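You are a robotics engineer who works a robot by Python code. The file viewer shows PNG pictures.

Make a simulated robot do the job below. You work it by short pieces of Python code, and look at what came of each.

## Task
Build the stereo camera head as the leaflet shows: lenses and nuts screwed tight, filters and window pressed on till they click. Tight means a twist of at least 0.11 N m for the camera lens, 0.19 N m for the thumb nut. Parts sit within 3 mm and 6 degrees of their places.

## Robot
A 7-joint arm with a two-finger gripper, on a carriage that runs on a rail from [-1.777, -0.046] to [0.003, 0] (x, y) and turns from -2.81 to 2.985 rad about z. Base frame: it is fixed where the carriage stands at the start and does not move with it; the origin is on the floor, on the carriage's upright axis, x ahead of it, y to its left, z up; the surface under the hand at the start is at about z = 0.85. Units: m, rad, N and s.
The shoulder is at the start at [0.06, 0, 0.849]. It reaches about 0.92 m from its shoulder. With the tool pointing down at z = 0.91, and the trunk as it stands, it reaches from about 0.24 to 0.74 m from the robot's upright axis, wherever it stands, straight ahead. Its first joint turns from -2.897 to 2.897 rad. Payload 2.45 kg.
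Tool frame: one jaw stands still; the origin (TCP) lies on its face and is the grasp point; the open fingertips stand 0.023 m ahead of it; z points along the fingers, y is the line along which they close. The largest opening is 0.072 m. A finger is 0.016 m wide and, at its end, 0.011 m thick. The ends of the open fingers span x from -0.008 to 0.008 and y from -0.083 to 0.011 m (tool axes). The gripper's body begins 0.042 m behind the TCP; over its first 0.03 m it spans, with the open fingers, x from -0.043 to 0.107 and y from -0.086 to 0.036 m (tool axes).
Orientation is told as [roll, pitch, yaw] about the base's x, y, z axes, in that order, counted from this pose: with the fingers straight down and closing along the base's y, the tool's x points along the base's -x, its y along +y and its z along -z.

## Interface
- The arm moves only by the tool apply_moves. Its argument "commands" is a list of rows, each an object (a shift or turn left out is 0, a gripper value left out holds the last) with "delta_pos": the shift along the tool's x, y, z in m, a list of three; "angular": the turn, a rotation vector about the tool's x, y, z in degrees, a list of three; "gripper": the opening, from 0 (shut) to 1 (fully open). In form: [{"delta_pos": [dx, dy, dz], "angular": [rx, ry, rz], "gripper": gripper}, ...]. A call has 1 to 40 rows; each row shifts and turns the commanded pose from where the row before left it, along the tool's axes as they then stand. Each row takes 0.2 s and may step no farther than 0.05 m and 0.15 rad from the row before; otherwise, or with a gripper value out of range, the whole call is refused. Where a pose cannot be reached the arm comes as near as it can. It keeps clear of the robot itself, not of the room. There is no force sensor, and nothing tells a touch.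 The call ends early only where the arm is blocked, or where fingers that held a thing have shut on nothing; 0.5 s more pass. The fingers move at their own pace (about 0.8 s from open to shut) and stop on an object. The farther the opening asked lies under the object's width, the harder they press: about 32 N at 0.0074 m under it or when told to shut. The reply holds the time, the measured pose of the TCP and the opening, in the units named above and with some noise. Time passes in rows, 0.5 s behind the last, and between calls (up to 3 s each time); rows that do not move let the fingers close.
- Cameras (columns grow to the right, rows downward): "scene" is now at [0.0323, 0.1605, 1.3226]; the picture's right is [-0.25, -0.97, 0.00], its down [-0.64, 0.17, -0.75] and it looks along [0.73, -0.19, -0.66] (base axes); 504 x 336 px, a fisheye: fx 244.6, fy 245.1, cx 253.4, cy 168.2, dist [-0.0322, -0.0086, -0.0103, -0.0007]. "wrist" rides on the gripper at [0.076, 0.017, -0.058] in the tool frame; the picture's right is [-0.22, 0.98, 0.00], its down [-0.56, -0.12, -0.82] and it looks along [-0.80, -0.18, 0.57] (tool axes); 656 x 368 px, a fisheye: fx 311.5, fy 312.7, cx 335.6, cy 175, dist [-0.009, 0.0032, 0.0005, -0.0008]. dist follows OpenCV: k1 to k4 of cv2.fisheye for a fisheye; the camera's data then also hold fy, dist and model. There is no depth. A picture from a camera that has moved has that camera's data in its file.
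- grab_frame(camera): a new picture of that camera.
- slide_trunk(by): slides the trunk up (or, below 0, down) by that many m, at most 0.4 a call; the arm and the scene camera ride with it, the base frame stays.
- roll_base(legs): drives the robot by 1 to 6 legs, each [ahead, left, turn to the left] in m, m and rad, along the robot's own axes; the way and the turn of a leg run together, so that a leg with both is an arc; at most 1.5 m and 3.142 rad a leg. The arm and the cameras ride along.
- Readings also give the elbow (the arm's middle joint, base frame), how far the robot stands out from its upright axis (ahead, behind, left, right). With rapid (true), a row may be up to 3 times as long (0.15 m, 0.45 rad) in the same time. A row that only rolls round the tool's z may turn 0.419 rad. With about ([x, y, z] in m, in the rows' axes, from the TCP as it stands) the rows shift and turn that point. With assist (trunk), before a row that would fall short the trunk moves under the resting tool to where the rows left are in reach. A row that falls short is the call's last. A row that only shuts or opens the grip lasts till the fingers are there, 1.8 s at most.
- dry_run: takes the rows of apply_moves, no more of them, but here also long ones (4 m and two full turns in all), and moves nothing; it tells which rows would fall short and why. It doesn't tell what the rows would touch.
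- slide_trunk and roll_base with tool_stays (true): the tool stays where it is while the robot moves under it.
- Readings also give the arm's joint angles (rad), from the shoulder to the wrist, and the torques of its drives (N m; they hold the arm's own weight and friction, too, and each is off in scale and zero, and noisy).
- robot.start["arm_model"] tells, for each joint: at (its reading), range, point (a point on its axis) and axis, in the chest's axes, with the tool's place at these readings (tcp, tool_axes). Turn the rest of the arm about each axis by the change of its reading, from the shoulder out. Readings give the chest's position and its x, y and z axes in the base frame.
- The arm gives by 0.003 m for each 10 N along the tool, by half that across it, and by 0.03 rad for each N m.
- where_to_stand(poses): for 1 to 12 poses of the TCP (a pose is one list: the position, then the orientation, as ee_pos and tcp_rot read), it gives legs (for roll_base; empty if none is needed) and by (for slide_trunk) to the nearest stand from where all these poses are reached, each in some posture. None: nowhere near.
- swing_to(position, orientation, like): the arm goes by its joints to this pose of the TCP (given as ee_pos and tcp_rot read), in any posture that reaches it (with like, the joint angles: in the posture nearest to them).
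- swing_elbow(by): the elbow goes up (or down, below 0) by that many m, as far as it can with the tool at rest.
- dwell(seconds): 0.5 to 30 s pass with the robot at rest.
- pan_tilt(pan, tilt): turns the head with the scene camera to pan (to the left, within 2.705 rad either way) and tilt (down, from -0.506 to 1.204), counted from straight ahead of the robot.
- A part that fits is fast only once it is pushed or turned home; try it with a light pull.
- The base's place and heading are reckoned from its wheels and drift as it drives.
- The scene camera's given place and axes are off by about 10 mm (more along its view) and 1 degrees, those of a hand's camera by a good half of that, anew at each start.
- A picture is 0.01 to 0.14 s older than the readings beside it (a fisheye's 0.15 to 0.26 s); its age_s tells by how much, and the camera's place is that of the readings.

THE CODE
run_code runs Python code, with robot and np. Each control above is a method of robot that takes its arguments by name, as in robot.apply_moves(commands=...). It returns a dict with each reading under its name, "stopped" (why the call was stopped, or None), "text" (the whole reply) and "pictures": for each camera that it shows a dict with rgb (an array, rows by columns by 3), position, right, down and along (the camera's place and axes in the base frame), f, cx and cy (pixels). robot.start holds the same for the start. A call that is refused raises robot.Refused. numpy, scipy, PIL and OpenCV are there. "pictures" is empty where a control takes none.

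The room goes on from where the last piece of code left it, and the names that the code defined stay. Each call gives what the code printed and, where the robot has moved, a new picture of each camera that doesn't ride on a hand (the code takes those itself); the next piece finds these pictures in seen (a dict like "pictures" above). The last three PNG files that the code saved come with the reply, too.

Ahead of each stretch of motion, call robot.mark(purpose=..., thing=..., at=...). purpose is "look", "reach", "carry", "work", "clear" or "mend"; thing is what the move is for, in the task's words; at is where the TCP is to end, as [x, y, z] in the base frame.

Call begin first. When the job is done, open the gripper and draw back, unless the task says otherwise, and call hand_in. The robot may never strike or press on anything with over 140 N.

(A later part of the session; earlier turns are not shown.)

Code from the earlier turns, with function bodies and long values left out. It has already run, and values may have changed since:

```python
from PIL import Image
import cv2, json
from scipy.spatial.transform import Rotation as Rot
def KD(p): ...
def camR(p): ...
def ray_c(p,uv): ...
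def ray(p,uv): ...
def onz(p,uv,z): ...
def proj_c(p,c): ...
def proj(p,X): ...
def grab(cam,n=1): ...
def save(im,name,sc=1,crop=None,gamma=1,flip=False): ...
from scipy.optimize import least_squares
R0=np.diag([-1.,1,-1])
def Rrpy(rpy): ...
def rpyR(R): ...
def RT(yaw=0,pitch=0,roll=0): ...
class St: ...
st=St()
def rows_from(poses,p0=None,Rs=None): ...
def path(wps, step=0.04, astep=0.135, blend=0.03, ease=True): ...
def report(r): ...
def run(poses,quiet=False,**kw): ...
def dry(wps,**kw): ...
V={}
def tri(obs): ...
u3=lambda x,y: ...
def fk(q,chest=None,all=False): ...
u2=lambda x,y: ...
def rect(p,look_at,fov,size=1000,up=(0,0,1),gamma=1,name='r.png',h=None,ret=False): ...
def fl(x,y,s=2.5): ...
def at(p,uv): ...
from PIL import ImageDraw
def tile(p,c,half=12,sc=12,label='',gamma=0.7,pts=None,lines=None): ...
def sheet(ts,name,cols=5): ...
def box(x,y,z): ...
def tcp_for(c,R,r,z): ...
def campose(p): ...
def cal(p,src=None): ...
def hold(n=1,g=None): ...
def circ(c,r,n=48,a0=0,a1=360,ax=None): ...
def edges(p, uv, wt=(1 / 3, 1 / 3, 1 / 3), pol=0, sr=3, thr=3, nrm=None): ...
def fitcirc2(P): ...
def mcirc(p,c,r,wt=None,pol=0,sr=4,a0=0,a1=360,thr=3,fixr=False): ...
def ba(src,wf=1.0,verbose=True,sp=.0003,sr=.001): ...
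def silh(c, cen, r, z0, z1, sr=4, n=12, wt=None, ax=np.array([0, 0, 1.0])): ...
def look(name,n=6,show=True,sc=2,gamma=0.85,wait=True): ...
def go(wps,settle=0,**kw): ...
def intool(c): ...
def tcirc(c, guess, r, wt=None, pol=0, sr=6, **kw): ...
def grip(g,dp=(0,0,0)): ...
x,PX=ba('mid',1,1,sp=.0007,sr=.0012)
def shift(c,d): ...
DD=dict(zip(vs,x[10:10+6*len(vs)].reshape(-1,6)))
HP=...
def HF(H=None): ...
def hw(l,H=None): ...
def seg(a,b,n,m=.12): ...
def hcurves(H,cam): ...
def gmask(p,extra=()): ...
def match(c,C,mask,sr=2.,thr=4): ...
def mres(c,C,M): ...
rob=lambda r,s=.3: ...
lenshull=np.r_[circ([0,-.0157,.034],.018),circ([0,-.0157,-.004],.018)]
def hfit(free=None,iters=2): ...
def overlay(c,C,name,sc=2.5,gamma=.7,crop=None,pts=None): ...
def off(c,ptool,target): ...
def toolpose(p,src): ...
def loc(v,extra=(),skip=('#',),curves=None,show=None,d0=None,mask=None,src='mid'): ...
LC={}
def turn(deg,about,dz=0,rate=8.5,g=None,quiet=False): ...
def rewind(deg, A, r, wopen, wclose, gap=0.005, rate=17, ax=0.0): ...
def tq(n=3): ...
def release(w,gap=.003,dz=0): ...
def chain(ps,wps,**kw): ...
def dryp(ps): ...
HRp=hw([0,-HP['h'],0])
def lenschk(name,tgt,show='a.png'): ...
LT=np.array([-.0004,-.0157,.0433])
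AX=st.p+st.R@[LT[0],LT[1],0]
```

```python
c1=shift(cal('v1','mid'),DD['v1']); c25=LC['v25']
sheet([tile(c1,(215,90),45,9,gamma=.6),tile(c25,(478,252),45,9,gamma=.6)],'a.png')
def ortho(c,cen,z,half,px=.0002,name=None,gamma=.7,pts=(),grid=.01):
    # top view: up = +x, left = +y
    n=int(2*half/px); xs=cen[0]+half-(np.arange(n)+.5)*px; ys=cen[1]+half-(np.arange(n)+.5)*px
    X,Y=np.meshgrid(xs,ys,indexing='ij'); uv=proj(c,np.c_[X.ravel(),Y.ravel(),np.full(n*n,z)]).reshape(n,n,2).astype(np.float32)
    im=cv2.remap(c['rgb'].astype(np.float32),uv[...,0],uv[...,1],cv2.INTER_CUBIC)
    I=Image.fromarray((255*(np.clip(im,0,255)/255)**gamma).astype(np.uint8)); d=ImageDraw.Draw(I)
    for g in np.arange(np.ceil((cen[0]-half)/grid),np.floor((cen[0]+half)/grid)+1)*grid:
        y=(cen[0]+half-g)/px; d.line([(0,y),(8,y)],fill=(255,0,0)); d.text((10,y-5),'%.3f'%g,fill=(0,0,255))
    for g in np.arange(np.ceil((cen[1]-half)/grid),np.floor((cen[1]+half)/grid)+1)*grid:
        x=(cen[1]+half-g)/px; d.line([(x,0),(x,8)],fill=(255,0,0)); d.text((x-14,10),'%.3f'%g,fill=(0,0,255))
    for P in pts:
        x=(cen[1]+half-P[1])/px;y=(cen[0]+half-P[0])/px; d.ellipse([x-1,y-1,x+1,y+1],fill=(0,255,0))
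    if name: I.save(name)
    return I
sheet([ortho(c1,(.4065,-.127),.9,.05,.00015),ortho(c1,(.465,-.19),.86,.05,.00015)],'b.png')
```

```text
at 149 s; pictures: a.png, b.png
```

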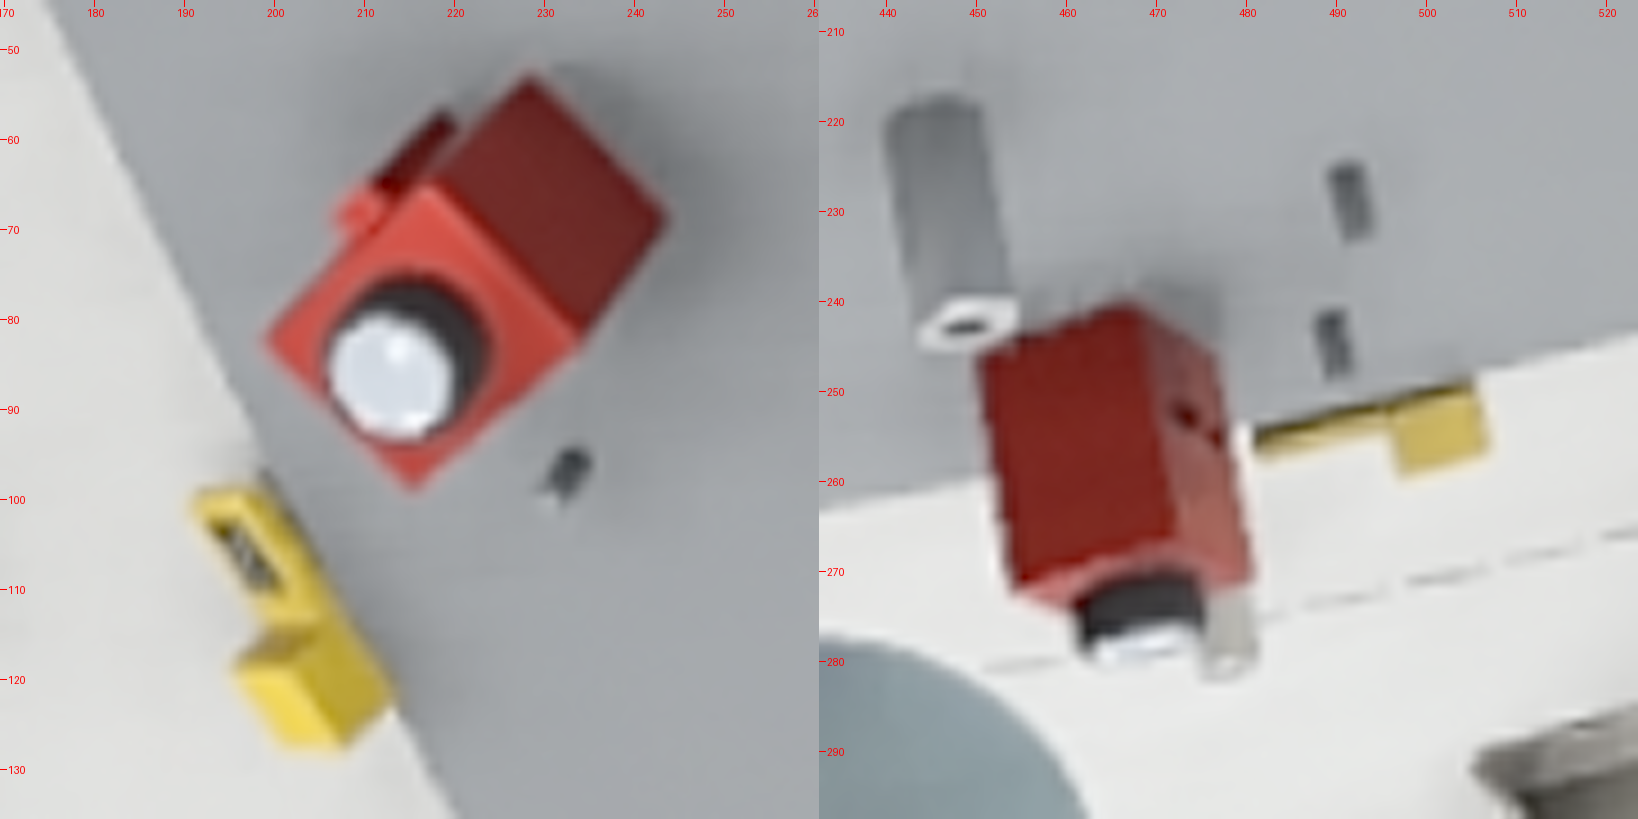

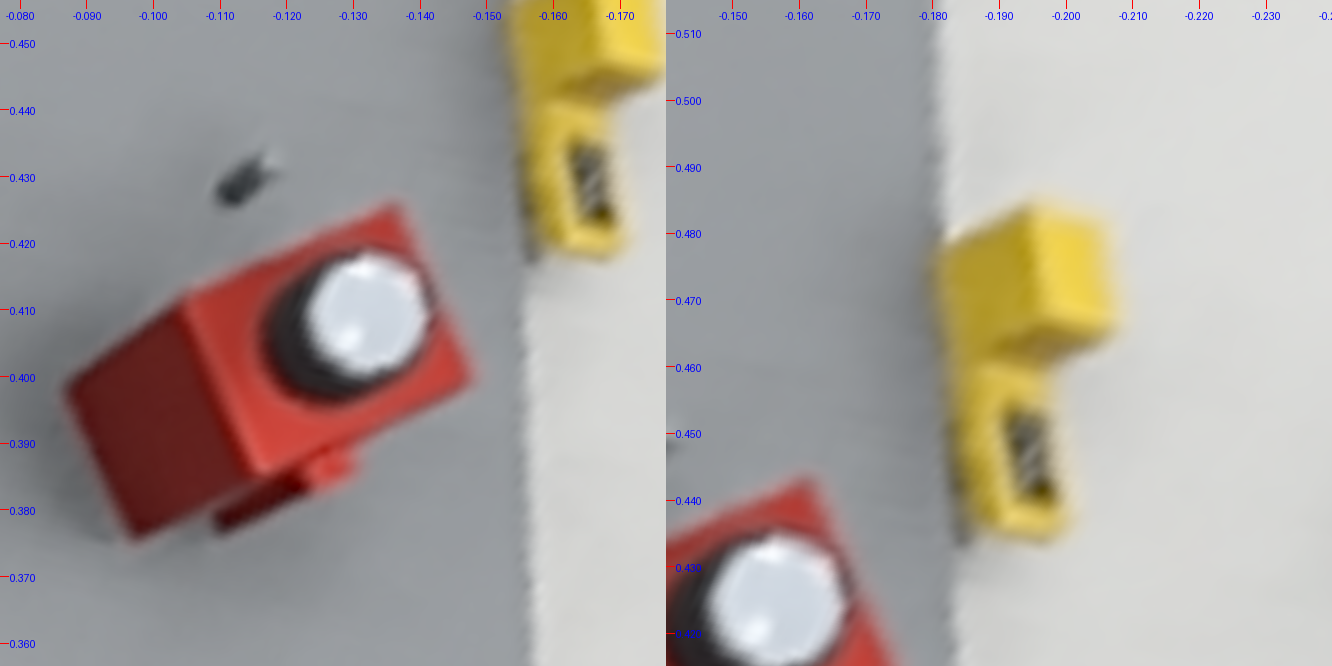

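```python
c8=LC.get('v9') or loc('v9',[lenshull])
d=ray(c8,u2(1074,189))[0]; P=hw([HP['pu']-HP['pa'],HP['pv']-HP['pb'],0]); s_=(P-c8['position'])[:2]@d[:2]/(d[:2]@d[:2]); print('pocket depth',c8['position']+s_*d-P)
RM=np.array([.4056,-.1263])
ps=release(.044,.004,.0005); p1=ps[-1][0]
ps=chain(ps,[(p1+[0,0,.055],None),(tcp_for(RM,RT(-130),.023,.965)+[.0,.03,0],RT(-130),.05/.072)],step=.047,blend=.03,astep=.145)
dryp(ps)
robot.mark(purpose='clear',thing='camera lens',at=list(p1+[0,0,.055])); run(ps[:2])
robot.mark(purpose='reach',thing='red projector module',at=list(tcp_for(RM,RT(-157),.018,.903))); run(ps[2:])
c=look('v27')
```

```text
loc: corr [ 1.55 -0.12 -0.13] [-0.03  0.01 -0.01] n 151 164 med 0.14 sd [0.05 0.04 0.05] | true-cmd [ 0.67 -0.62 -0.45]
pocket depth [ 0.0004 -0.0004 -0.0108]
17 every row is in reach
t 149.7 pos [0.3456 0.2524 0.9598] rpy [  0.11   0.   -32.95] w 0.0436 | err mm [-2.2 -1.1  3.4] deg [ 0.1  -0.06  0.05] stop None
   q [-0.967, 0.093, -0.262, 1.941, -0.339, 1.309, 0.901] tau [-0.76, -15.46, -0.19, -11.62, 0.0, 0.18, 0.08]
t 153.1 pos [ 0.4227 -0.11    0.9697] rpy [  -0.17    0.   -130.  ] w 0.0498 | err mm [-0.5  1.1  4.7] deg [ 0.11  0.13 -0.  ] stop None
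   q [-0.494, 0.112, -0.859, 1.925, -0.288, 1.354, 1.484] tau [-0.3, -12.43, -0.86, -11.04, -0.01, 0.19, 0.07]
v27 ee-cmd [-0.7  1.3  4.6] cam-cmd [-0.8  1.3  4.4] rot [0.11 0.14 0.17] w 0.0498 tau [-0.23, -12.3, -0.72, -11.09, 0.07, 0.15, 0.11]
at 154 s; pictures: scene, v27.png
```

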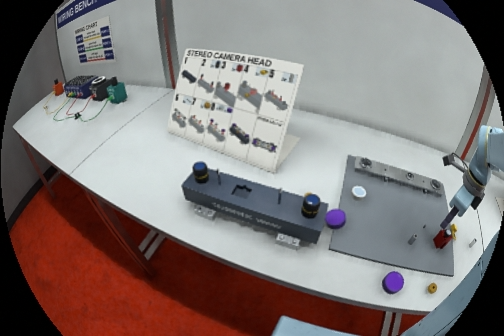

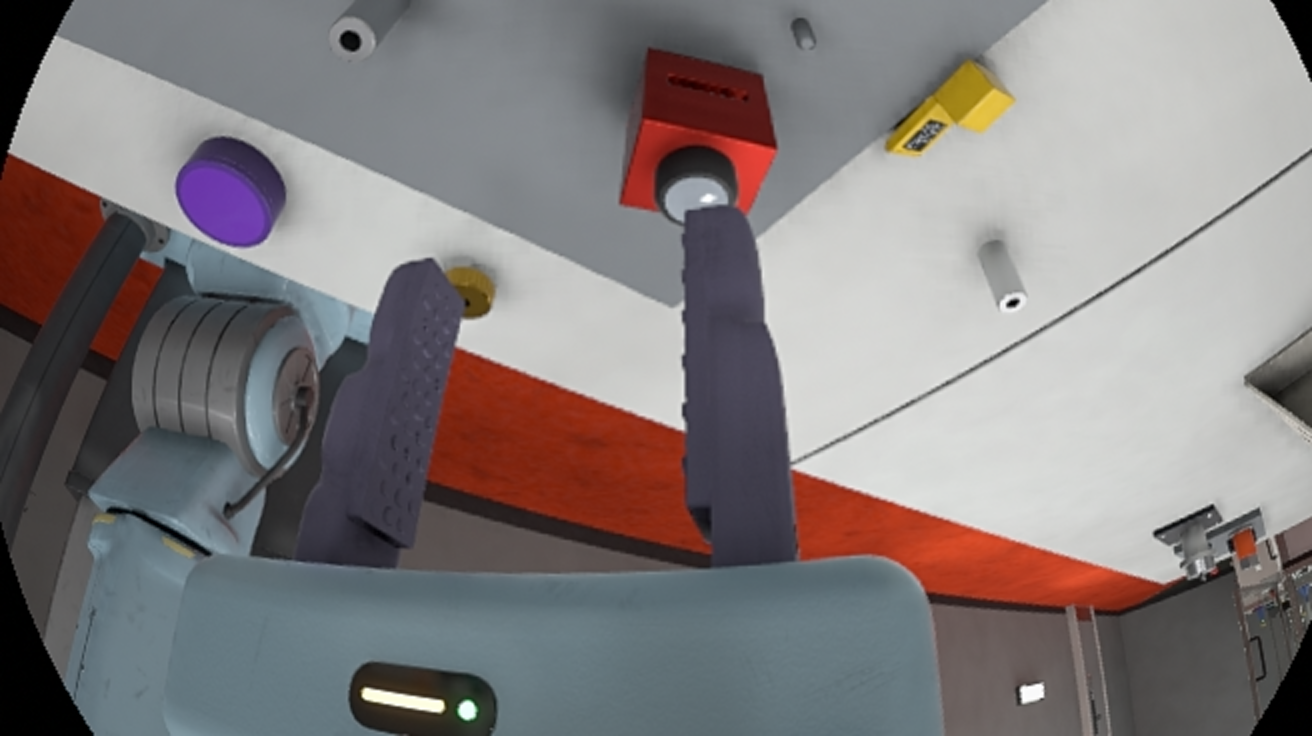

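```python
st.p=st.p+[-.0008,.0009,.004]
c=cal('v27','mid')
sheet([tile(c,(348,65),48,9,gamma=.6),tile(c,(475,55),48,9,gamma=.9)],'a.png')
C1={'sp1':u2(351,40),'sp2':u2(1012,302),'m3':u2(675,307)}
sheet([tile(c,uv,12,10,k,pts=[uv,proj(c,PX[k])[0]]) for k,uv in C1.items()],'b.png')
```

```text
at 154 s; pictures: a.png, b.png
```

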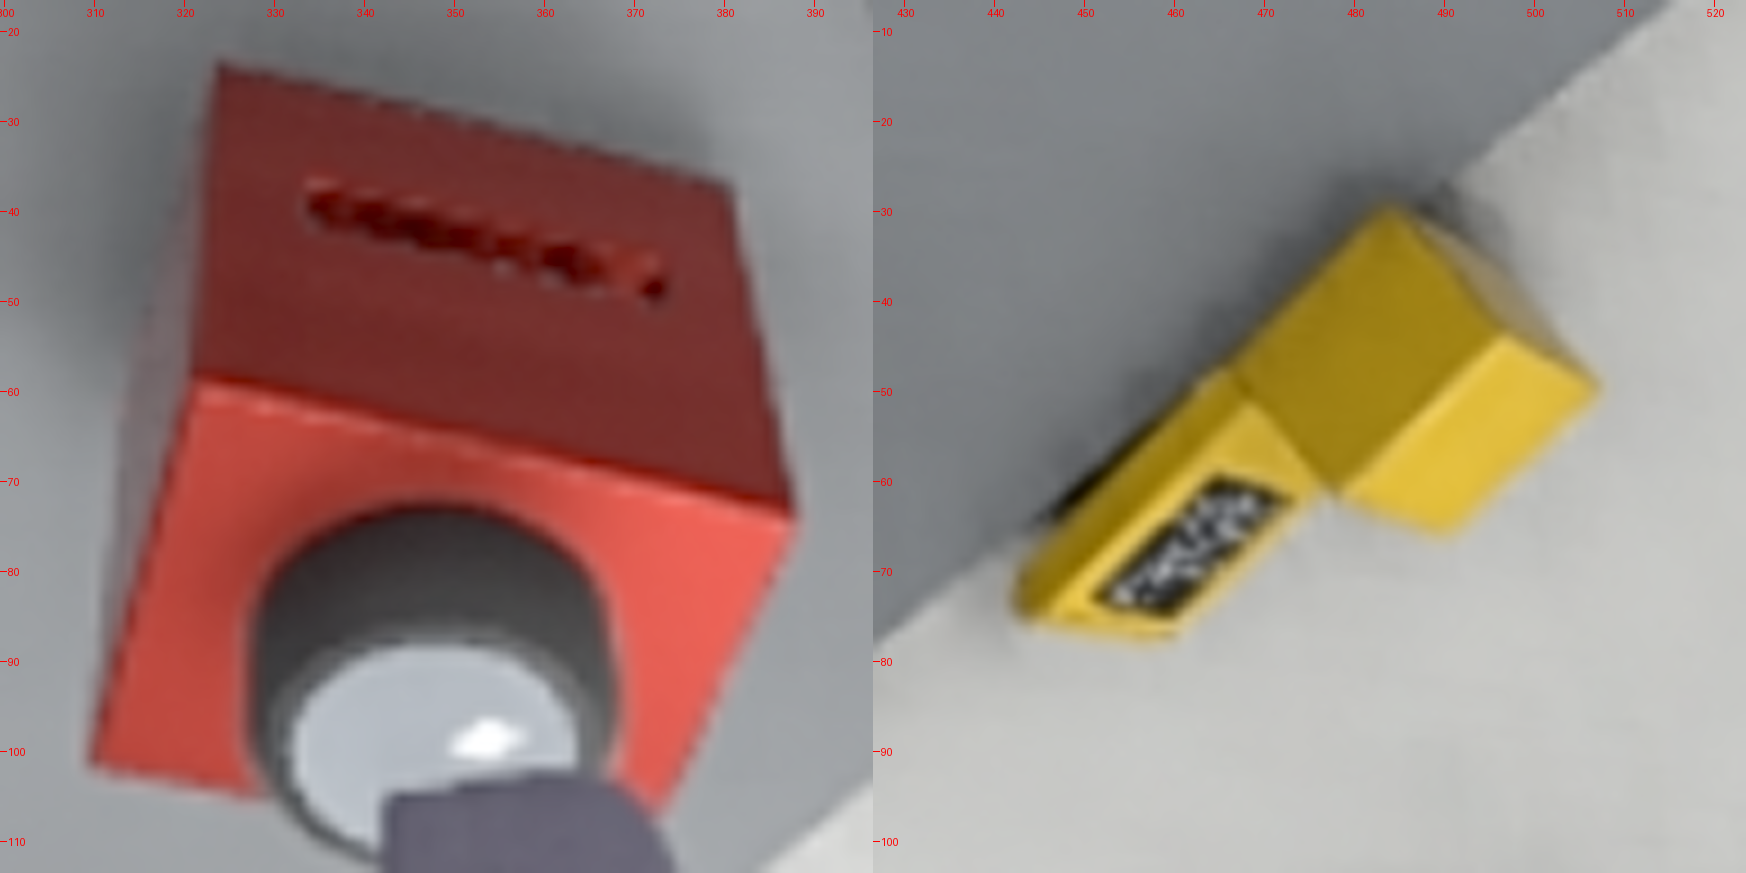

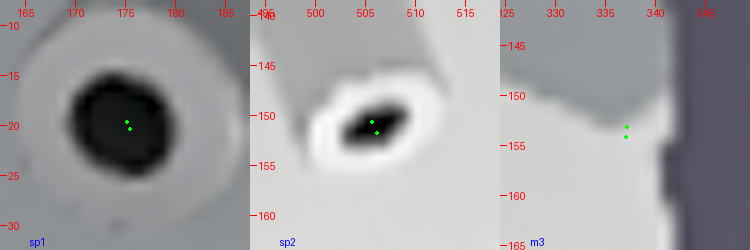

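```python
c27=c
obsM=[(c27,(-1,-1,1),(321,58.5)),(c27,(-1,1,1),(388.3,73.5)),(c27,(1,-1,1),(309,102)),(c27,(-1,-1,0),(323.7,23.2)),(c27,(-1,1,0),(380.7,37.0)),
(c1,(1,-1,1),(216.5,64.5)),(c1,(-1,-1,1),(234.2,83)),(c1,(-1,1,1),(215.5,99.5)),(c1,(1,1,1),(198.3,82.2)),(c1,(1,-1,0),(228.5,52.3)),(c1,(-1,-1,0),(244,68.7))]
def f(x): 
    R=Rot.from_euler('z',x[3]).as_matrix(); return np.concatenate([(proj(cc,x[:3]+R@(np.array(l)*x[4:7]))[0]-uv)*(1 if cc is c27 else .6) for cc,l,uv in obsM])
s=least_squares(f,[.4056,-.1263,.858,np.radians(-157),.015,.018,.042],x_scale=1e-3); xm=s.x; print(xm,np.degrees(xm[3]),s.fun.round(1))
Rm=Rot.from_euler('z',xm[3]).as_matrix()
def onplane(c,uv,P,n):
    d=ray(c,uv); return np.squeeze(c['position']+d*(((P-c['position'])@n)/(d@n))[:,None])
print('slot',(onplane(c27,[(333.7,36.2),(333.5,41),(373.2,45.2),(373.6,50.5)],xm[:3]-Rm[:,0]*xm[4],Rm[:,0])-xm[:3])@Rm)
# slide
def SP(x,k):
    Lh,Wh,Hh,Lt,Wp,w1=x[6:12]
    return {'bb-':(0,-Wh,0),'bt-':(0,-Wh,Hh),'ft-':(Lh,-Wh,Hh),'fb-':(Lh,-Wh,0),'bt+':(0,Wh,Hh),'ft+':(Lh,Wh,Hh),'ph-':(Lh,-Wp,w1),'tt-':(Lt,-Wp,w1),'tt+':(Lt,Wp,w1),'tb-':(Lt,-Wp,0),'bb+':(0,Wh,0),'fb+':(Lh,Wh,0)}[k]
obsS=[(c27,'bb-',(484,28.7)),(c27,'bt-',(496.8,43.7)),(c27,'ft-',(478,62.2)),(c27,'fb-',(465.8,47)),(c27,'bt+',(507.7,49.5)),(c27,'ft+',(490.5,66.8)),(c27,'ph-',(468.3,51)),(c27,'tt-',(443.5,76)),(c27,'tt+',(459.5,78)),(c27,'tb-',(441.2,72)),
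(c1,'bb-',(213.5,121.5)),(c1,'bt-',(207.5,128.3)),(c1,'ft-',(200.5,118.7)),(c1,'ft+',(195,118)),(c1,'bt+',(201.3,127.5)),(c1,'tt-',(197,99)),(c1,'tt+',(190.7,99.7))]
def f(x):
    R=Rot.from_euler('xyz',x[3:6]).as_matrix(); return np.concatenate([(proj(cc,x[:3]+R@np.array(SP(x,k)))[0]-uv)*(1 if cc is c27 else .6) for cc,k,uv in obsS])
s=least_squares(f,[.48,-.19,.855,-.4,0,np.radians(185),.018,.009,.014,.045,.009,.003],x_scale=1e-3); xs=s.x; print(xs[:3],np.degrees(xs[3:6]),xs[6:]*1e3,s.fun.round(1))
```

```text
[ 0.4058 -0.1262  0.8601 -2.7306  0.015   0.0177  0.0387] -156.44955125032382 [-0.2 -0.1  0.   0.2  0.3  0.2  0.2  0.2  0.1 -0.1  0.4 -0.1  0.4 -0.1  0.2 -0.2  0.3 -0.1  0.2 -0.2  0.5  0.2]
slot [[-0.015  -0.0116  0.0133]
 [-0.015  -0.0116  0.0188]
 [-0.015   0.0117  0.013 ]
 [-0.015   0.0114  0.0189]]
[ 0.4786 -0.1887  0.8546] [-30.125    0.5734 189.3104] [17.8576 10.7118 13.3345 42.9111 11.5217  3.3386] [-0.2  0.1  0.2  0.1  0.   0.2 -0.   0.3  0.2  0.1 -0.1 -0.5 -0.  -0.2  0.2 -0.3 -0.2  0.3 -0.2  0.   0.4  0.2  0.1 -0.3  0.3 -0.4 -0.2  0.1 -0.1
  0.1 -0.2  0.1 -0.4  0.3]
at 154 s; pictures: none, as the robot has not moved
```

```python
RM=xm[:2]; Rg=RT(-156.45)
go([(tcp_for(RM,Rg,.0215,.938),Rg),(tcp_for(RM,Rg,.0208,.902),Rg)],step=.025,blend=.01)
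look('v28',show=False); c=cal('v28','mid')
def mcurves(o,R,vis=None):
    a,b,h=.015,.0179,.0392
    C={'tn':seg((-a,-b,0),(-a,b,0),14),'tl':seg((-a,-b,0),(a,-b,0),10),'tr':seg((-a,b,0),(a,b,0),10),'vl':seg((-a,-b,0),(-a,-b,-h),12),'vr':seg((-a,b,0),(-a,b,-h),12),'bn':seg((-a,-b,-h),(-a,b,-h),14),
       'tf1':seg((a,-b,0),(a,-.012,0),3),'tf2':seg((a,b,0),(a,.008,0),4)}
    return {k:o+v@R.T for k,v in C.items() if vis is None or k in vis}
def fitpose(c,fn,o,R,mask,sp=.003,sr=.02,passes=((5,1.5),(2.5,.6),(1.5,.3)),thr=3):
    x=np.zeros(6); mk=lambda x:fn(o+x[:3],Rot.from_rotvec(x[3:]).as_matrix()@R)
    for r_,sc in passes:
        M=match(c,mk(x),mask,r_,thr); s=least_squares(lambda x:np.r_[rob(mres(c,mk(x),M),sc),x[:3]/sp,x[3:]/sr],x,x_scale=1e-3); x=s.x
    r=mres(c,mk(x),M); sd=np.sqrt(np.diag(np.linalg.inv(s.jac.T@s.jac)))
    print(' fit: d',(x[:3]*1e3).round(2),np.degrees(x[3:]).round(2),'n',np.sum(np.abs(r)<.4),len(r),'med',np.median(np.abs(r)).round(2),'sd',(sd[:3]*1e3).round(2),np.degrees(sd[3:]).round(2))
    return o+x[:3],Rot.from_rotvec(x[3:]).as_matrix()@R
o,R=fitpose(c,mcurves,np.r_[RM,.8988],Rm,gmask(c),sr=np.array([.003,.003,.02]))
print((o-c['e'])@c['T'],np.degrees(Rot.from_matrix(c['T'].T@R@R0).as_rotvec()))
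overlay(c,mcurves(o,R),'a.png',5,crop=(170,20,420,240))
```

```text
t 155.5 pos [ 0.4143 -0.148   0.9015] rpy [   0.29   -0.11 -156.47] w 0.0498 | err mm [ 0.2 -2.7 -0.5] deg [-0.31 -0.01 -0.02] stop None
   q [-0.436, 0.244, -0.965, 2.053, -0.065, 1.124, 1.772] tau [0.72, -13.45, -1.55, -10.43, 0.2, 0.18, 0.07]
v28 ee-cmd [ 0.4 -3.1 -0.6] cam-cmd [-0.5 -0.2  0.2] rot [-0.19 -0.    0.  ] w 0.0498 tau [-0.06, -14.21, -2.23, -10.34, 0.06, 0.24, 0.06]
 fit: d [-0.39 -0.49  1.44] [ 0.13 -0.57  0.41] n 37 61 med 0.35 sd [0.2  0.05 0.19] [0.12 0.11 0.24]
[ 0.0001 -0.022   0.0015] [ 0.0669  0.6514 -0.4026]
at 156 s; pictures: scene, a.png
```

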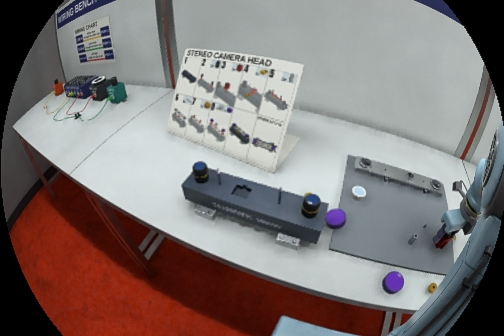

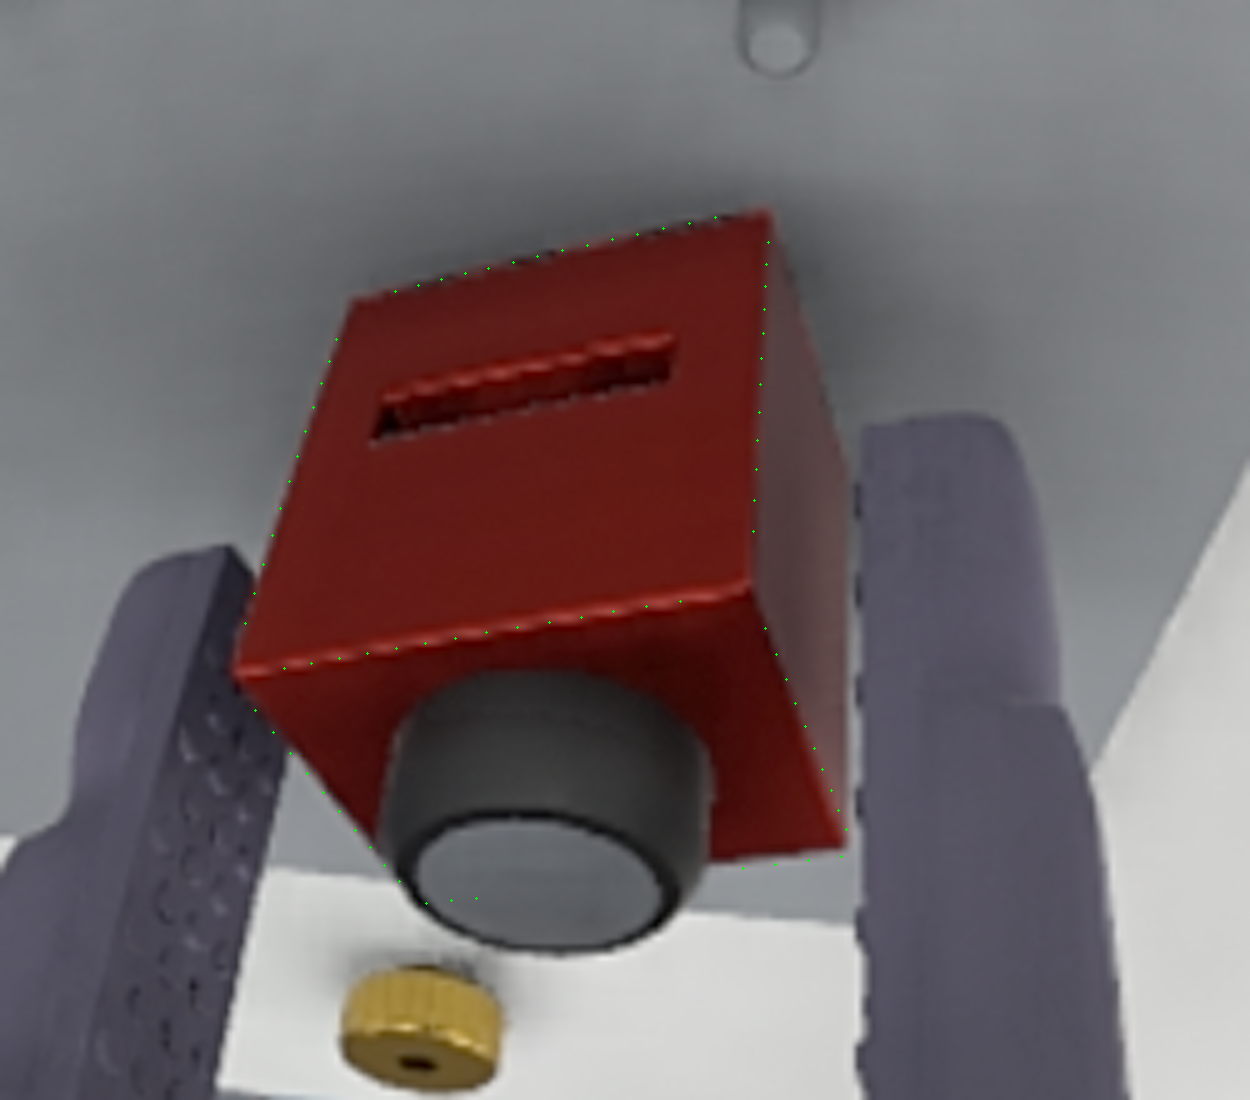

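```python
grip(0.0,(0,-.0042,0))
PK=hw([0,HP['pv'],0]); hy=np.degrees(HP['yaw']); R1=RT(hy)
wps=[(st.p+[0,0,.06],None),((.36,.18,1.035),RT(-65)),(tcp_for(PK,R1,.0175,1.035),R1),(tcp_for(PK,R1,.0175,.972),R1)]
dry(wps,astep=.145,step=.047)
robot.mark(purpose='carry',thing='red projector module',at=list(tcp_for(PK,R1,.0175,.953)))
go(wps,astep=.145,step=.047,blend=.025)
look('v29',show=False)
modhull=np.array([[a,b,z] for a in (-.021,.017) for b in (-.037,.001) for z in (-.008,.044)])
c=loc('v29',[modhull],skip=('hL','hR'),show='a.png')
```

```text
t 157.1 pos [ 0.4118 -0.1423  0.9024] rpy [   0.17    0.   -156.47] w 0.0356 | err mm [-0.7 -0.8  0.4] deg [-0.16 -0.07 -0.02] stop None
   q [-0.452, 0.234, -0.967, 2.063, -0.072, 1.119, 1.789] tau [-0.23, -14.17, -1.97, -10.32, 0.15, 0.25, 0.08]
24 every row is in reach
t 162.3 pos [0.331  0.4049 0.9728] rpy [-0.11  0.23  1.66] w 0.0356 | err mm [-1.6 -0.5  0.8] deg [-0.12  0.23  0.36] stop None
   q [-1.168, 0.34, -0.255, 1.564, -0.34, 1.487, 0.436] tau [0.02, -23.49, -1.39, -12.36, -0.17, 0.21, 0.1]
v29 ee-cmd [-1.3 -0.6  1. ] cam-cmd [-2.5  0.6 -0.1] rot [-0.19  0.22  0.36] w 0.0356 tau [0.02, -24.96, -1.42, -12.39, -0.09, 0.19, 0.07]
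 loc: corr [ 0.77 -0.91  0.  ] [ 0.04 -0.01  0.1 ] n 111 146 med 0.18 sd [0.06 0.04 0.05] | true-cmd [-1.13 -0.93  0.44]
at 163 s; pictures: scene, a.png
```

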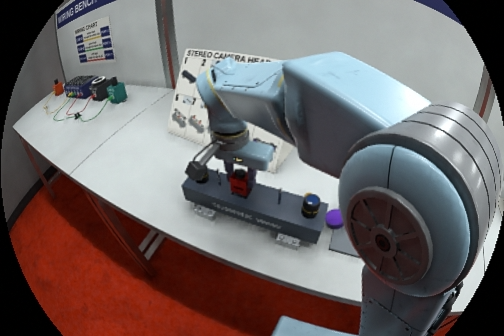

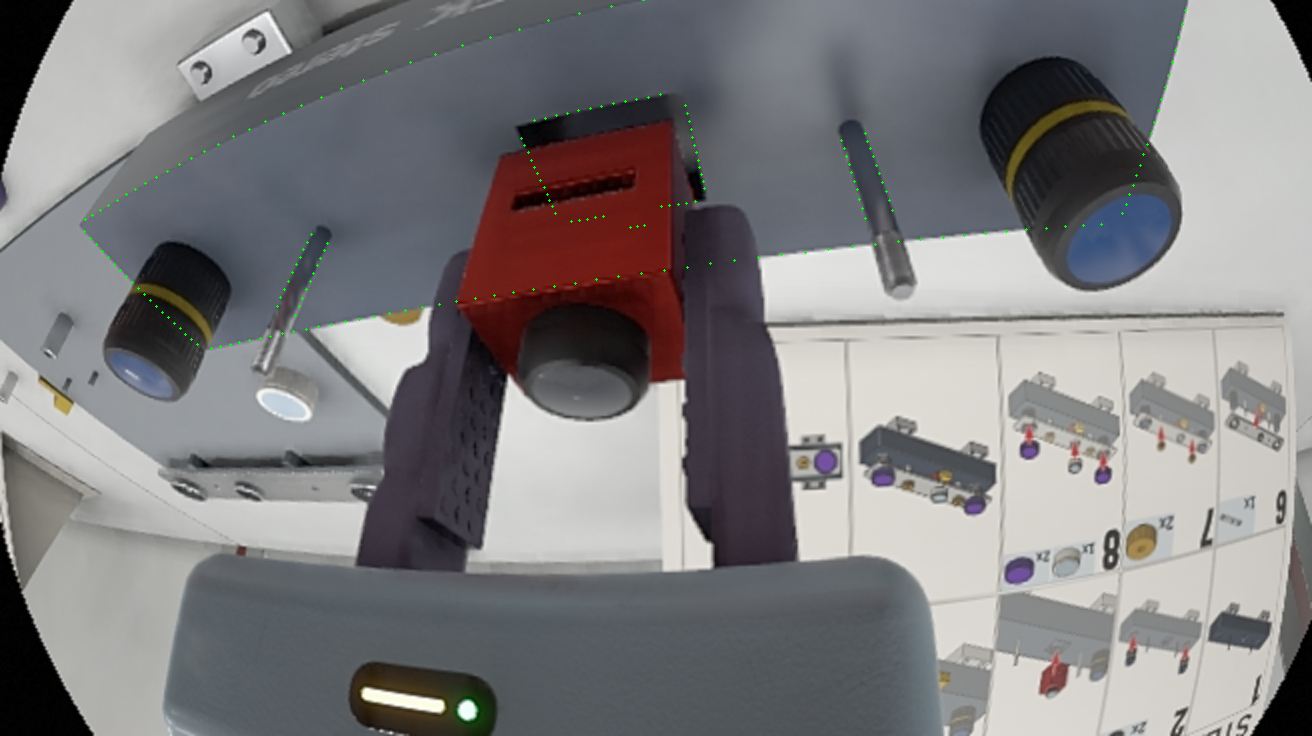

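```python
MD=dict(a=.015,b=.018,h=.0395,ch=.0005)
def mcurves(o,R,vis=None,D=None):
    D=D or MD; a,b,h,k=D['a'],D['b'],D['h'],D['ch']
    C={'tn':seg((-a,-b,-k),(-a,b,-k),14),'tl':seg((-a,-b+k,0),(a,-b+k,0),10),'tr':seg((-a,b,-k),(a,b,-k),10),'vl':seg((-a,-b,0),(-a,-b,-h),12),'vr':seg((-a,b,0),(-a,b,-h),12),'bn':seg((-a,-b,-h),(-a,b,-h),14),
       'tf2':seg((a-k,b,0),(a-k,.008,0),5),'vf':seg((a,b,0),(a,b,-h),12),'br':seg((-a,b,-h),(a,b,-h),10)}
    return {k:o+v@R.T for k,v in C.items() if vis is None or k in vis}
q28=intool(V['v28']); q29=intool(V['v29'])
for h in (.0385,.039,.0395,.04,.0405):
    MD['h']=h; print(h)
    o8,R8=fitpose(q28,mcurves,np.array([0,-.022,.0015]),R0,gmask(V['v28']),sr=np.array([.003,.003,.02]))
    o9,R9=fitpose(q29,lambda o,R:mcurves(o,R,('tn','tl','vl','vr','bn','tf2')),np.array([0,-.0178,.002]),R0,np.zeros((368,656),np.uint8),sr=np.array([.003,.003,.003]))
sheet([tile(V['v29'],(295,125),85,7,gamma=.5)],'a.png')
```

```text
0.0385
 fit: d [ 0.08 -0.08 -0.59] [-0.03  0.36 -0.53] n 33 58 med 0.34 sd [0.14 0.08 0.16] [0.1  0.14 0.17]
 fit: d [-0.84 -0.17 -0.37] [ 0.07  0.33 -0.  ] n 31 50 med 0.23 sd [0.15 0.09 0.14] [0.13 0.13 0.16]
0.039
 fit: d [ 0.06 -0.13 -0.54] [-0.06  0.41 -0.53] n 33 65 med 0.36 sd [0.14 0.08 0.16] [0.09 0.14 0.17]
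 fit: d [-0.59 -0.04 -0.45] [ 0.02  0.54 -0.14] n 31 62 med 0.42 sd [0.15 0.09 0.14] [0.14 0.12 0.16]
0.0395
 fit: d [-0.02 -0.16 -0.39] [-0.08  0.5  -0.5 ] n 35 69 med 0.38 sd [0.13 0.08 0.15] [0.09 0.12 0.17]
 fit: d [-0.42  0.02 -0.56] [-0.04  0.6  -0.19] n 32 61 med 0.36 sd [0.13 0.09 0.14] [0.14 0.11 0.14]
0.04
 fit: d [-0.24 -0.28 -0.09] [-0.02  0.58 -0.33] n 39 69 med 0.3 sd [0.12 0.08 0.14] [0.09 0.11 0.17]
 fit: d [-0.66 -0.11 -0.42] [ 0.04  0.52 -0.05] n 38 62 med 0.28 sd [0.13 0.08 0.14] [0.13 0.1  0.14]
0.0405
 fit: d [-0.43 -0.39 -0.03] [ 0.14  0.45 -0.07] n 46 70 med 0.26 sd [0.13 0.07 0.15] [0.08 0.11 0.16]
 fit: d [-0.77 -0.19 -0.42] [0.08 0.31 0.09] n 39 60 med 0.24 sd [0.13 0.08 0.14] [0.13 0.1  0.14]
at 163 s; pictures: a.png
```

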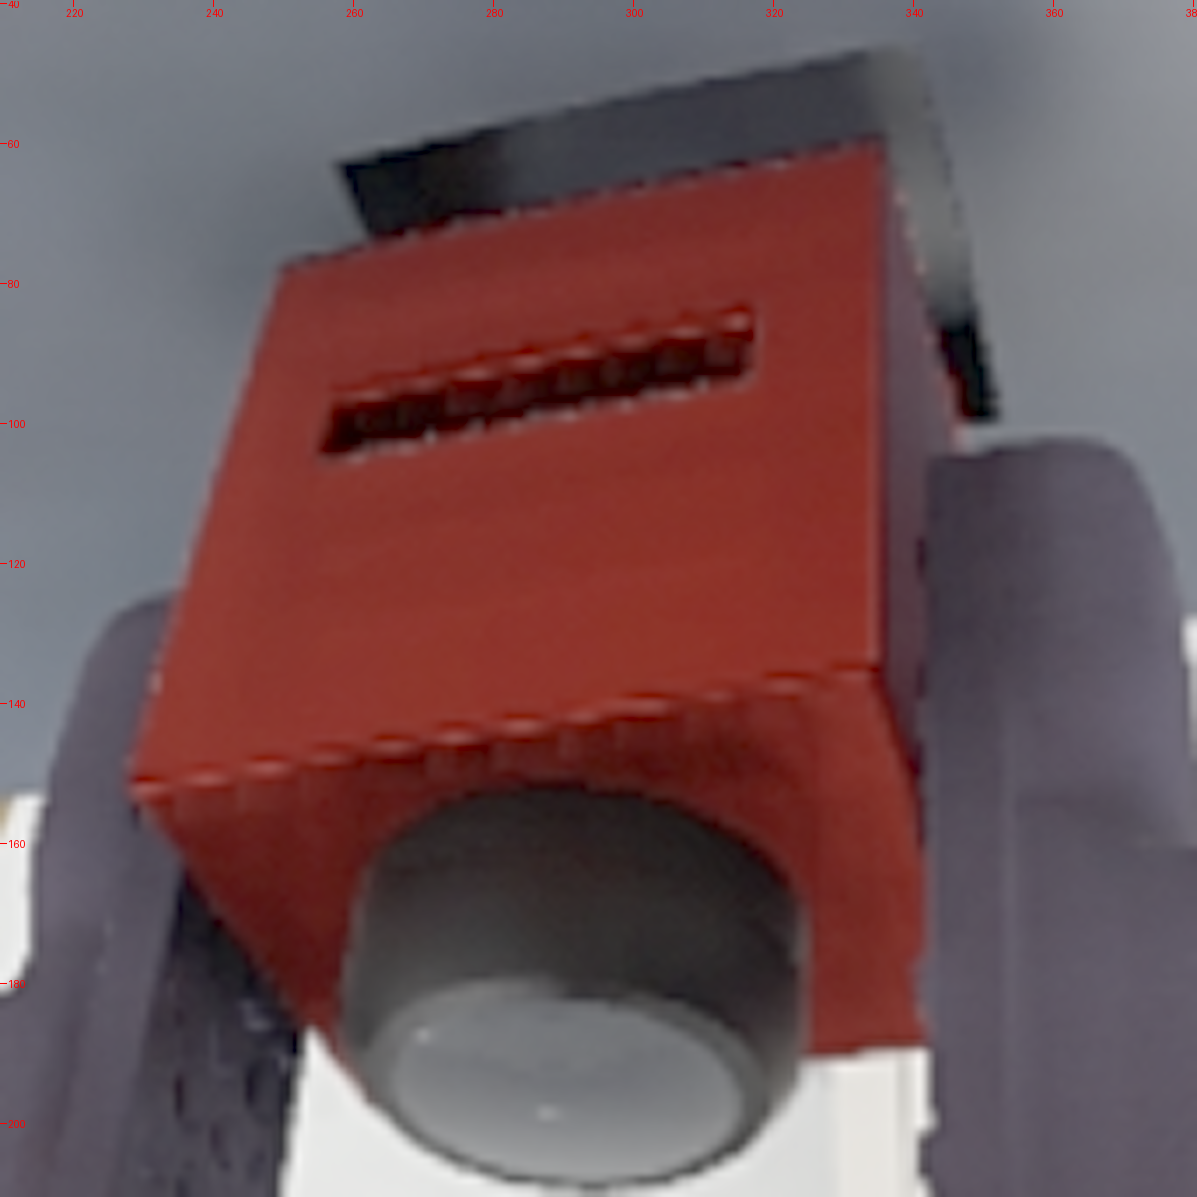

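```python
def edge3(q,u1,u2_,L):
    s=least_squares(lambda x:(proj(q,[x-[0,L/2,0],x+[0,L/2,0]])-[u1,u2_]).ravel(),[.015,-.018,.02],x_scale=1e-3); return s.x*1e3,s.fun.round(2)
print(edge3(q29,(227.3,152.3),(335.2,134.3),.036),edge3(q29,(249.5,77.2),(336.2,59.0),.036))
print('slot',onplane(q29,[(256.7,95.5),(317.3,83.2),(254.8,105.5),(316.5,93.3),(256.3,97.8),(317,86)],np.array([.0143,0,0]),np.array([1.,0,0]))*1e3)
print('far',onz(q29,(335,189.7),.0015)*1e3)
MD['h']=.0408
MT=np.array([-.0006,-.0179,.0425]); c=LC['v29']; d=off(c,MT,PK); print(np.degrees(rpyR(c['T'])),hy)
```

```text
(array([ 14.9367, -17.6087,   1.9434]), array([-0.06, -0.35,  0.05,  0.31])) (array([ 15.5289, -17.402 ,  40.7253]), array([ 0.02,  0.08, -0.01, -0.08]))
slot [[ 14.3    -30.2416  28.9621]
 [ 14.3     -6.5157  28.9918]
 [ 14.3    -29.863   23.2155]
 [ 14.3     -6.515   23.2904]
 [ 14.3    -30.1329  27.5957]
 [ 14.3     -6.5439  27.3726]]
far [-13.3944  -5.9654   1.5   ]
 offset mm [-0.54 -1.42 10.37] tilt [-0.21 -0.15]
[-0.1466  0.2121  1.7611] 1.3023044600788283
at 163 s; pictures: none, as the robot has not moved
```

```python
def aim(c,ptool,target,Rt):
    # commanded pose that brings the tool point to the target with tool axes Rt, given the measured pose c
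    dR=Rt@c['T'].T; Rn=dR@st.R; pn=st.p+(np.array(target)-Rt@np.array(ptool))-c['e']; return pn,Rn
MT=np.array([0,-.0176,.043])
pn,Rn=aim(c,MT,PK,RT(hy))
go([(pn+[0,0,.002],Rn),(pn+[0,0,-.0085],Rn)],step=.005,blend=.001)
look('v30',show=False); c=loc('v30',[modhull],skip=('hL','hR'),show='a.png'); d=off(c,MT,PK)
```

```text
t 164.3 pos [0.3325 0.4052 0.9537] rpy [ 0.06 -0.34  1.15] w 0.0356 | err mm [-1.3 -1.3  0. ] deg [-0.09 -0.13  0.3 ] stop None
   q [-1.169, 0.349, -0.255, 1.609, -0.312, 1.407, 0.475] tau [-1.27, -25.58, -1.36, -11.74, 0.01, 0.21, 0.11]
v30 ee-cmd [-1.4 -1.4  0. ] cam-cmd [-0.6 -0.6 -0.1] rot [-0.05 -0.11  0.45] w 0.0356 tau [-0.65, -25.09, -0.91, -11.52, 0.09, 0.34, 0.15]
 loc: corr [-0.52 -0.27 -0.28] [ 0.   -0.01  0.01] n 104 132 med 0.22 sd [0.04 0.04 0.04] | true-cmd [-1.48 -1.25 -0.34]
 offset mm [-0.1  -0.24 -9.31] tilt [0.33 0.1 ]
at 165 s; pictures: scene, a.png
```

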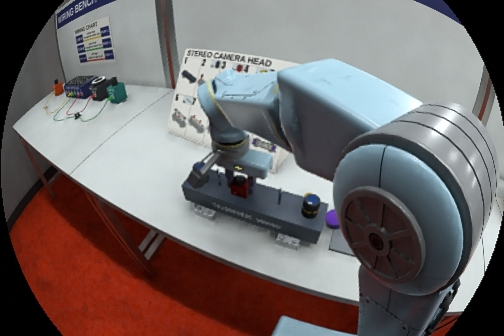

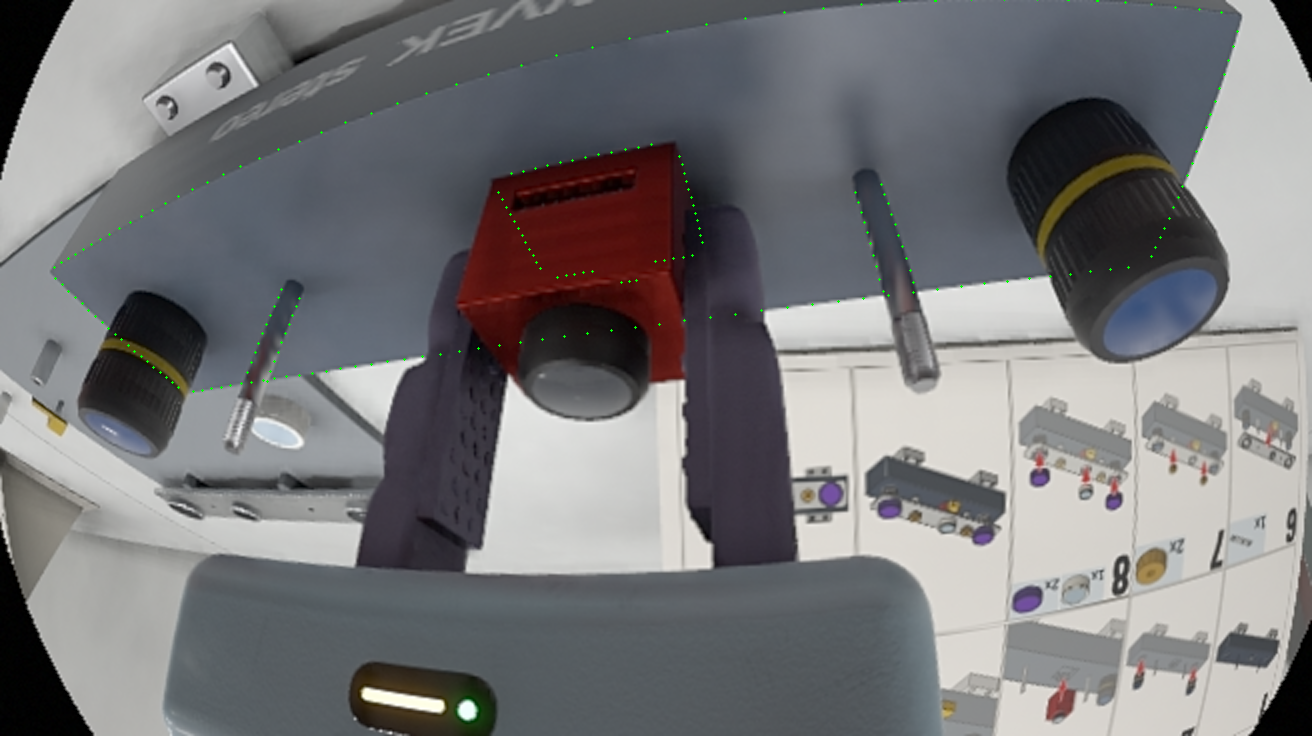

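```python
robot.mark(purpose='work',thing='red projector module',at=list(st.p+[0,0,-.002]))
go([(st.p+[0,0,-.0065],None)],step=.004)
look('v31',show=False); c=loc('v31',[modhull],skip=('hL','hR','p')); d=off(c,MT,PK)
sheet([tile(V['v31'],(295,125),85,7,gamma=.5)],'a.png')
```

```text
t 165.8 pos [0.3325 0.4049 0.9512] rpy [ 0.23 -0.17  1.32] w 0.0356 | err mm [-1.3 -1.6  4. ] deg [0.08 0.04 0.48] stop None
   q [-1.166, 0.353, -0.253, 1.613, -0.305, 1.401, 0.473] tau [-0.57, -18.06, -1.15, -6.31, -0.14, 0.25, 0.18]
v31 ee-cmd [-1.4 -1.6  4. ] cam-cmd [-1.8 -0.5  4. ] rot [-0.13  0.04  0.41] w 0.0356 tau [-0.05, -18.11, -1.0, -7.65, -0.07, 0.21, 0.17]
 loc: corr [ 0.24 -0.19 -0.2 ] [ 0.07 -0.03  0.01] n 112 140 med 0.24 sd [0.03 0.04 0.04] | true-cmd [-1.36 -1.22  3.82]
 offset mm [ -0.08  -0.22 -11.65] tilt [0.2 0.1]
at 166 s; pictures: scene, a.png
```

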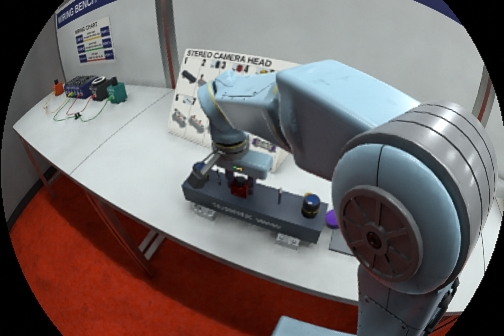

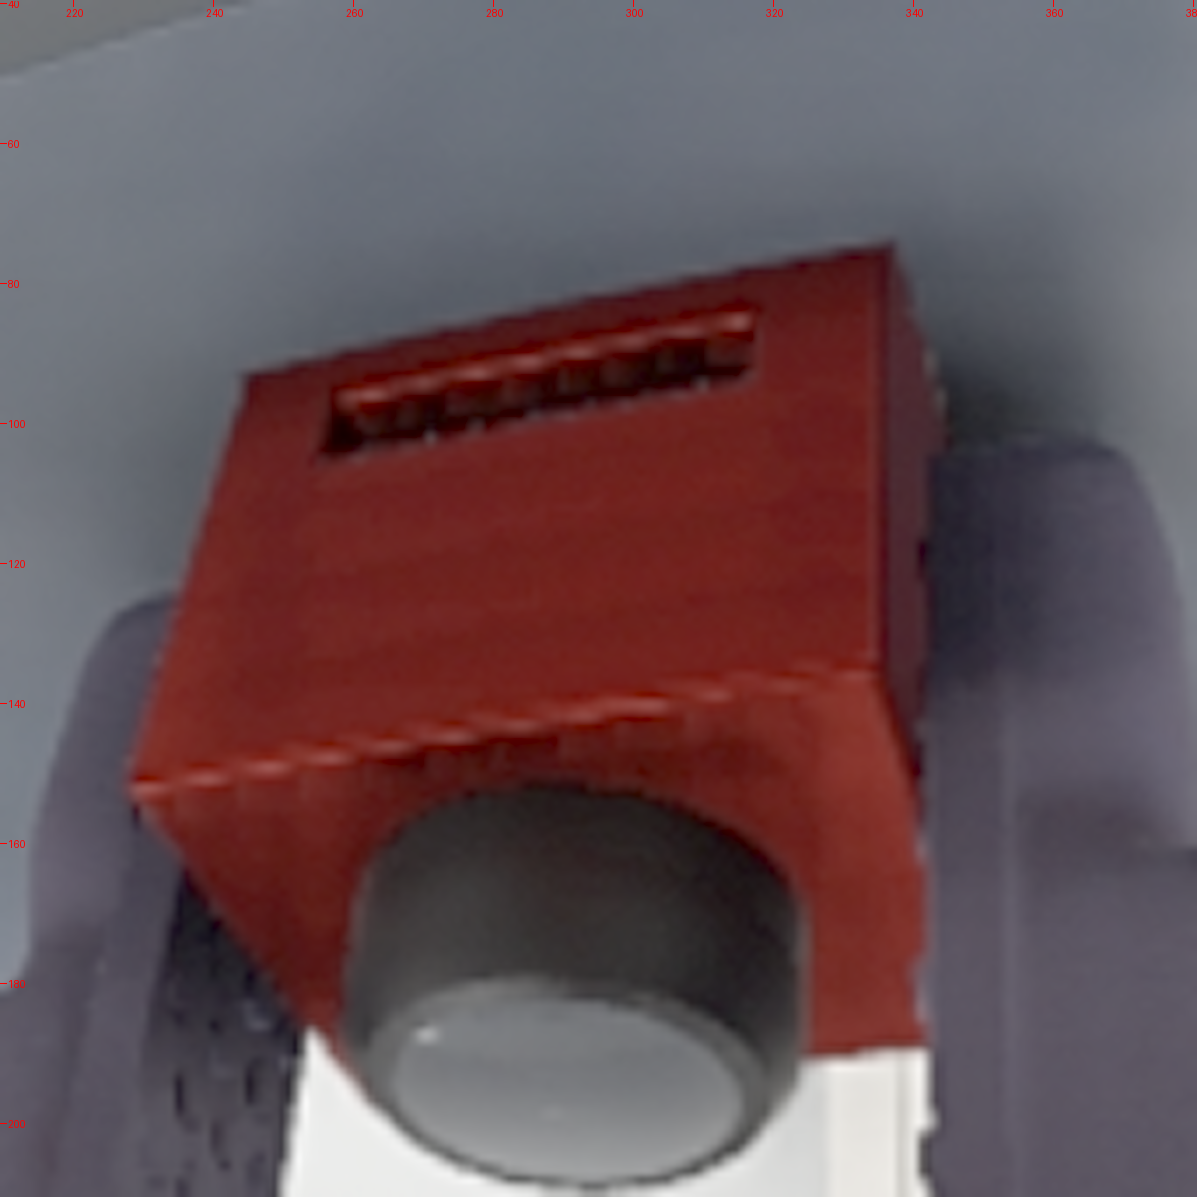

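```python
go([(st.p+[0,0,.0055],None)],step=.006)
look('v32',show=False); c=loc('v32',[modhull],skip=('hL','hR','p')); d=off(c,MT,PK)
```

```text
t 166.7 pos [0.3325 0.4048 0.9513] rpy [ 0.23 -0.06  1.26] w 0.0356 | err mm [-1.3 -1.7 -1.4] deg [0.08 0.16 0.42] stop None
   q [-1.166, 0.351, -0.251, 1.614, -0.305, 1.401, 0.473] tau [1.39, -26.57, -1.66, -11.51, -0.33, 0.37, 0.1]
v32 ee-cmd [-1.3 -1.7 -1.3] cam-cmd [-1.6 -1.3 -0.9] rot [0.12 0.1  0.42] w 0.0356 tau [0.95, -25.39, -2.28, -11.2, -0.39, 0.31, 0.13]
 loc: corr [ 0.11  0.14 -0.29] [-0.02 -0.05  0.04] n 109 139 med 0.22 sd [0.04 0.04 0.04] | true-cmd [-1.34 -1.36 -1.38]
 offset mm [ -0.08  -0.24 -11.4 ] tilt [0.16 0.25]
at 167 s; pictures: scene
```

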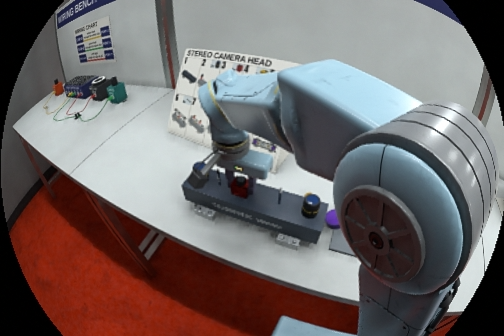

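```python
go([(st.p+[0,0,.0015],None)],step=.006)
look('v33',show=False); c=loc('v33',[modhull],skip=('hL','hR','p')); d=off(c,MT,PK)
```

```text
t 167.7 pos [0.3328 0.4058 0.9548] rpy [ 0.17 -0.11  1.26] w 0.0356 | err mm [-1.  -0.7  0.6] deg [0.02 0.1  0.42] stop None
   q [-1.166, 0.353, -0.251, 1.604, -0.312, 1.415, 0.469] tau [0.24, -25.38, -1.74, -12.23, -0.21, -0.09, 0.14]
v33 ee-cmd [-1.  -0.7  0.7] cam-cmd [-1.1  0.3  0.5] rot [-0.02  0.12  0.38] w 0.0356 tau [0.53, -24.89, -1.6, -12.62, -0.25, -0.05, 0.14]
 loc: corr [ 0.26 -0.86 -0.79] [-0.05 -0.03  0.03] n 92 132 med 0.22 sd [0.04 0.04 0.04] | true-cmd [-0.75 -1.04 -0.19]
 offset mm [ 0.45 -0.05 -8.66] tilt [0.12 0.08]
at 168 s; pictures: scene
```

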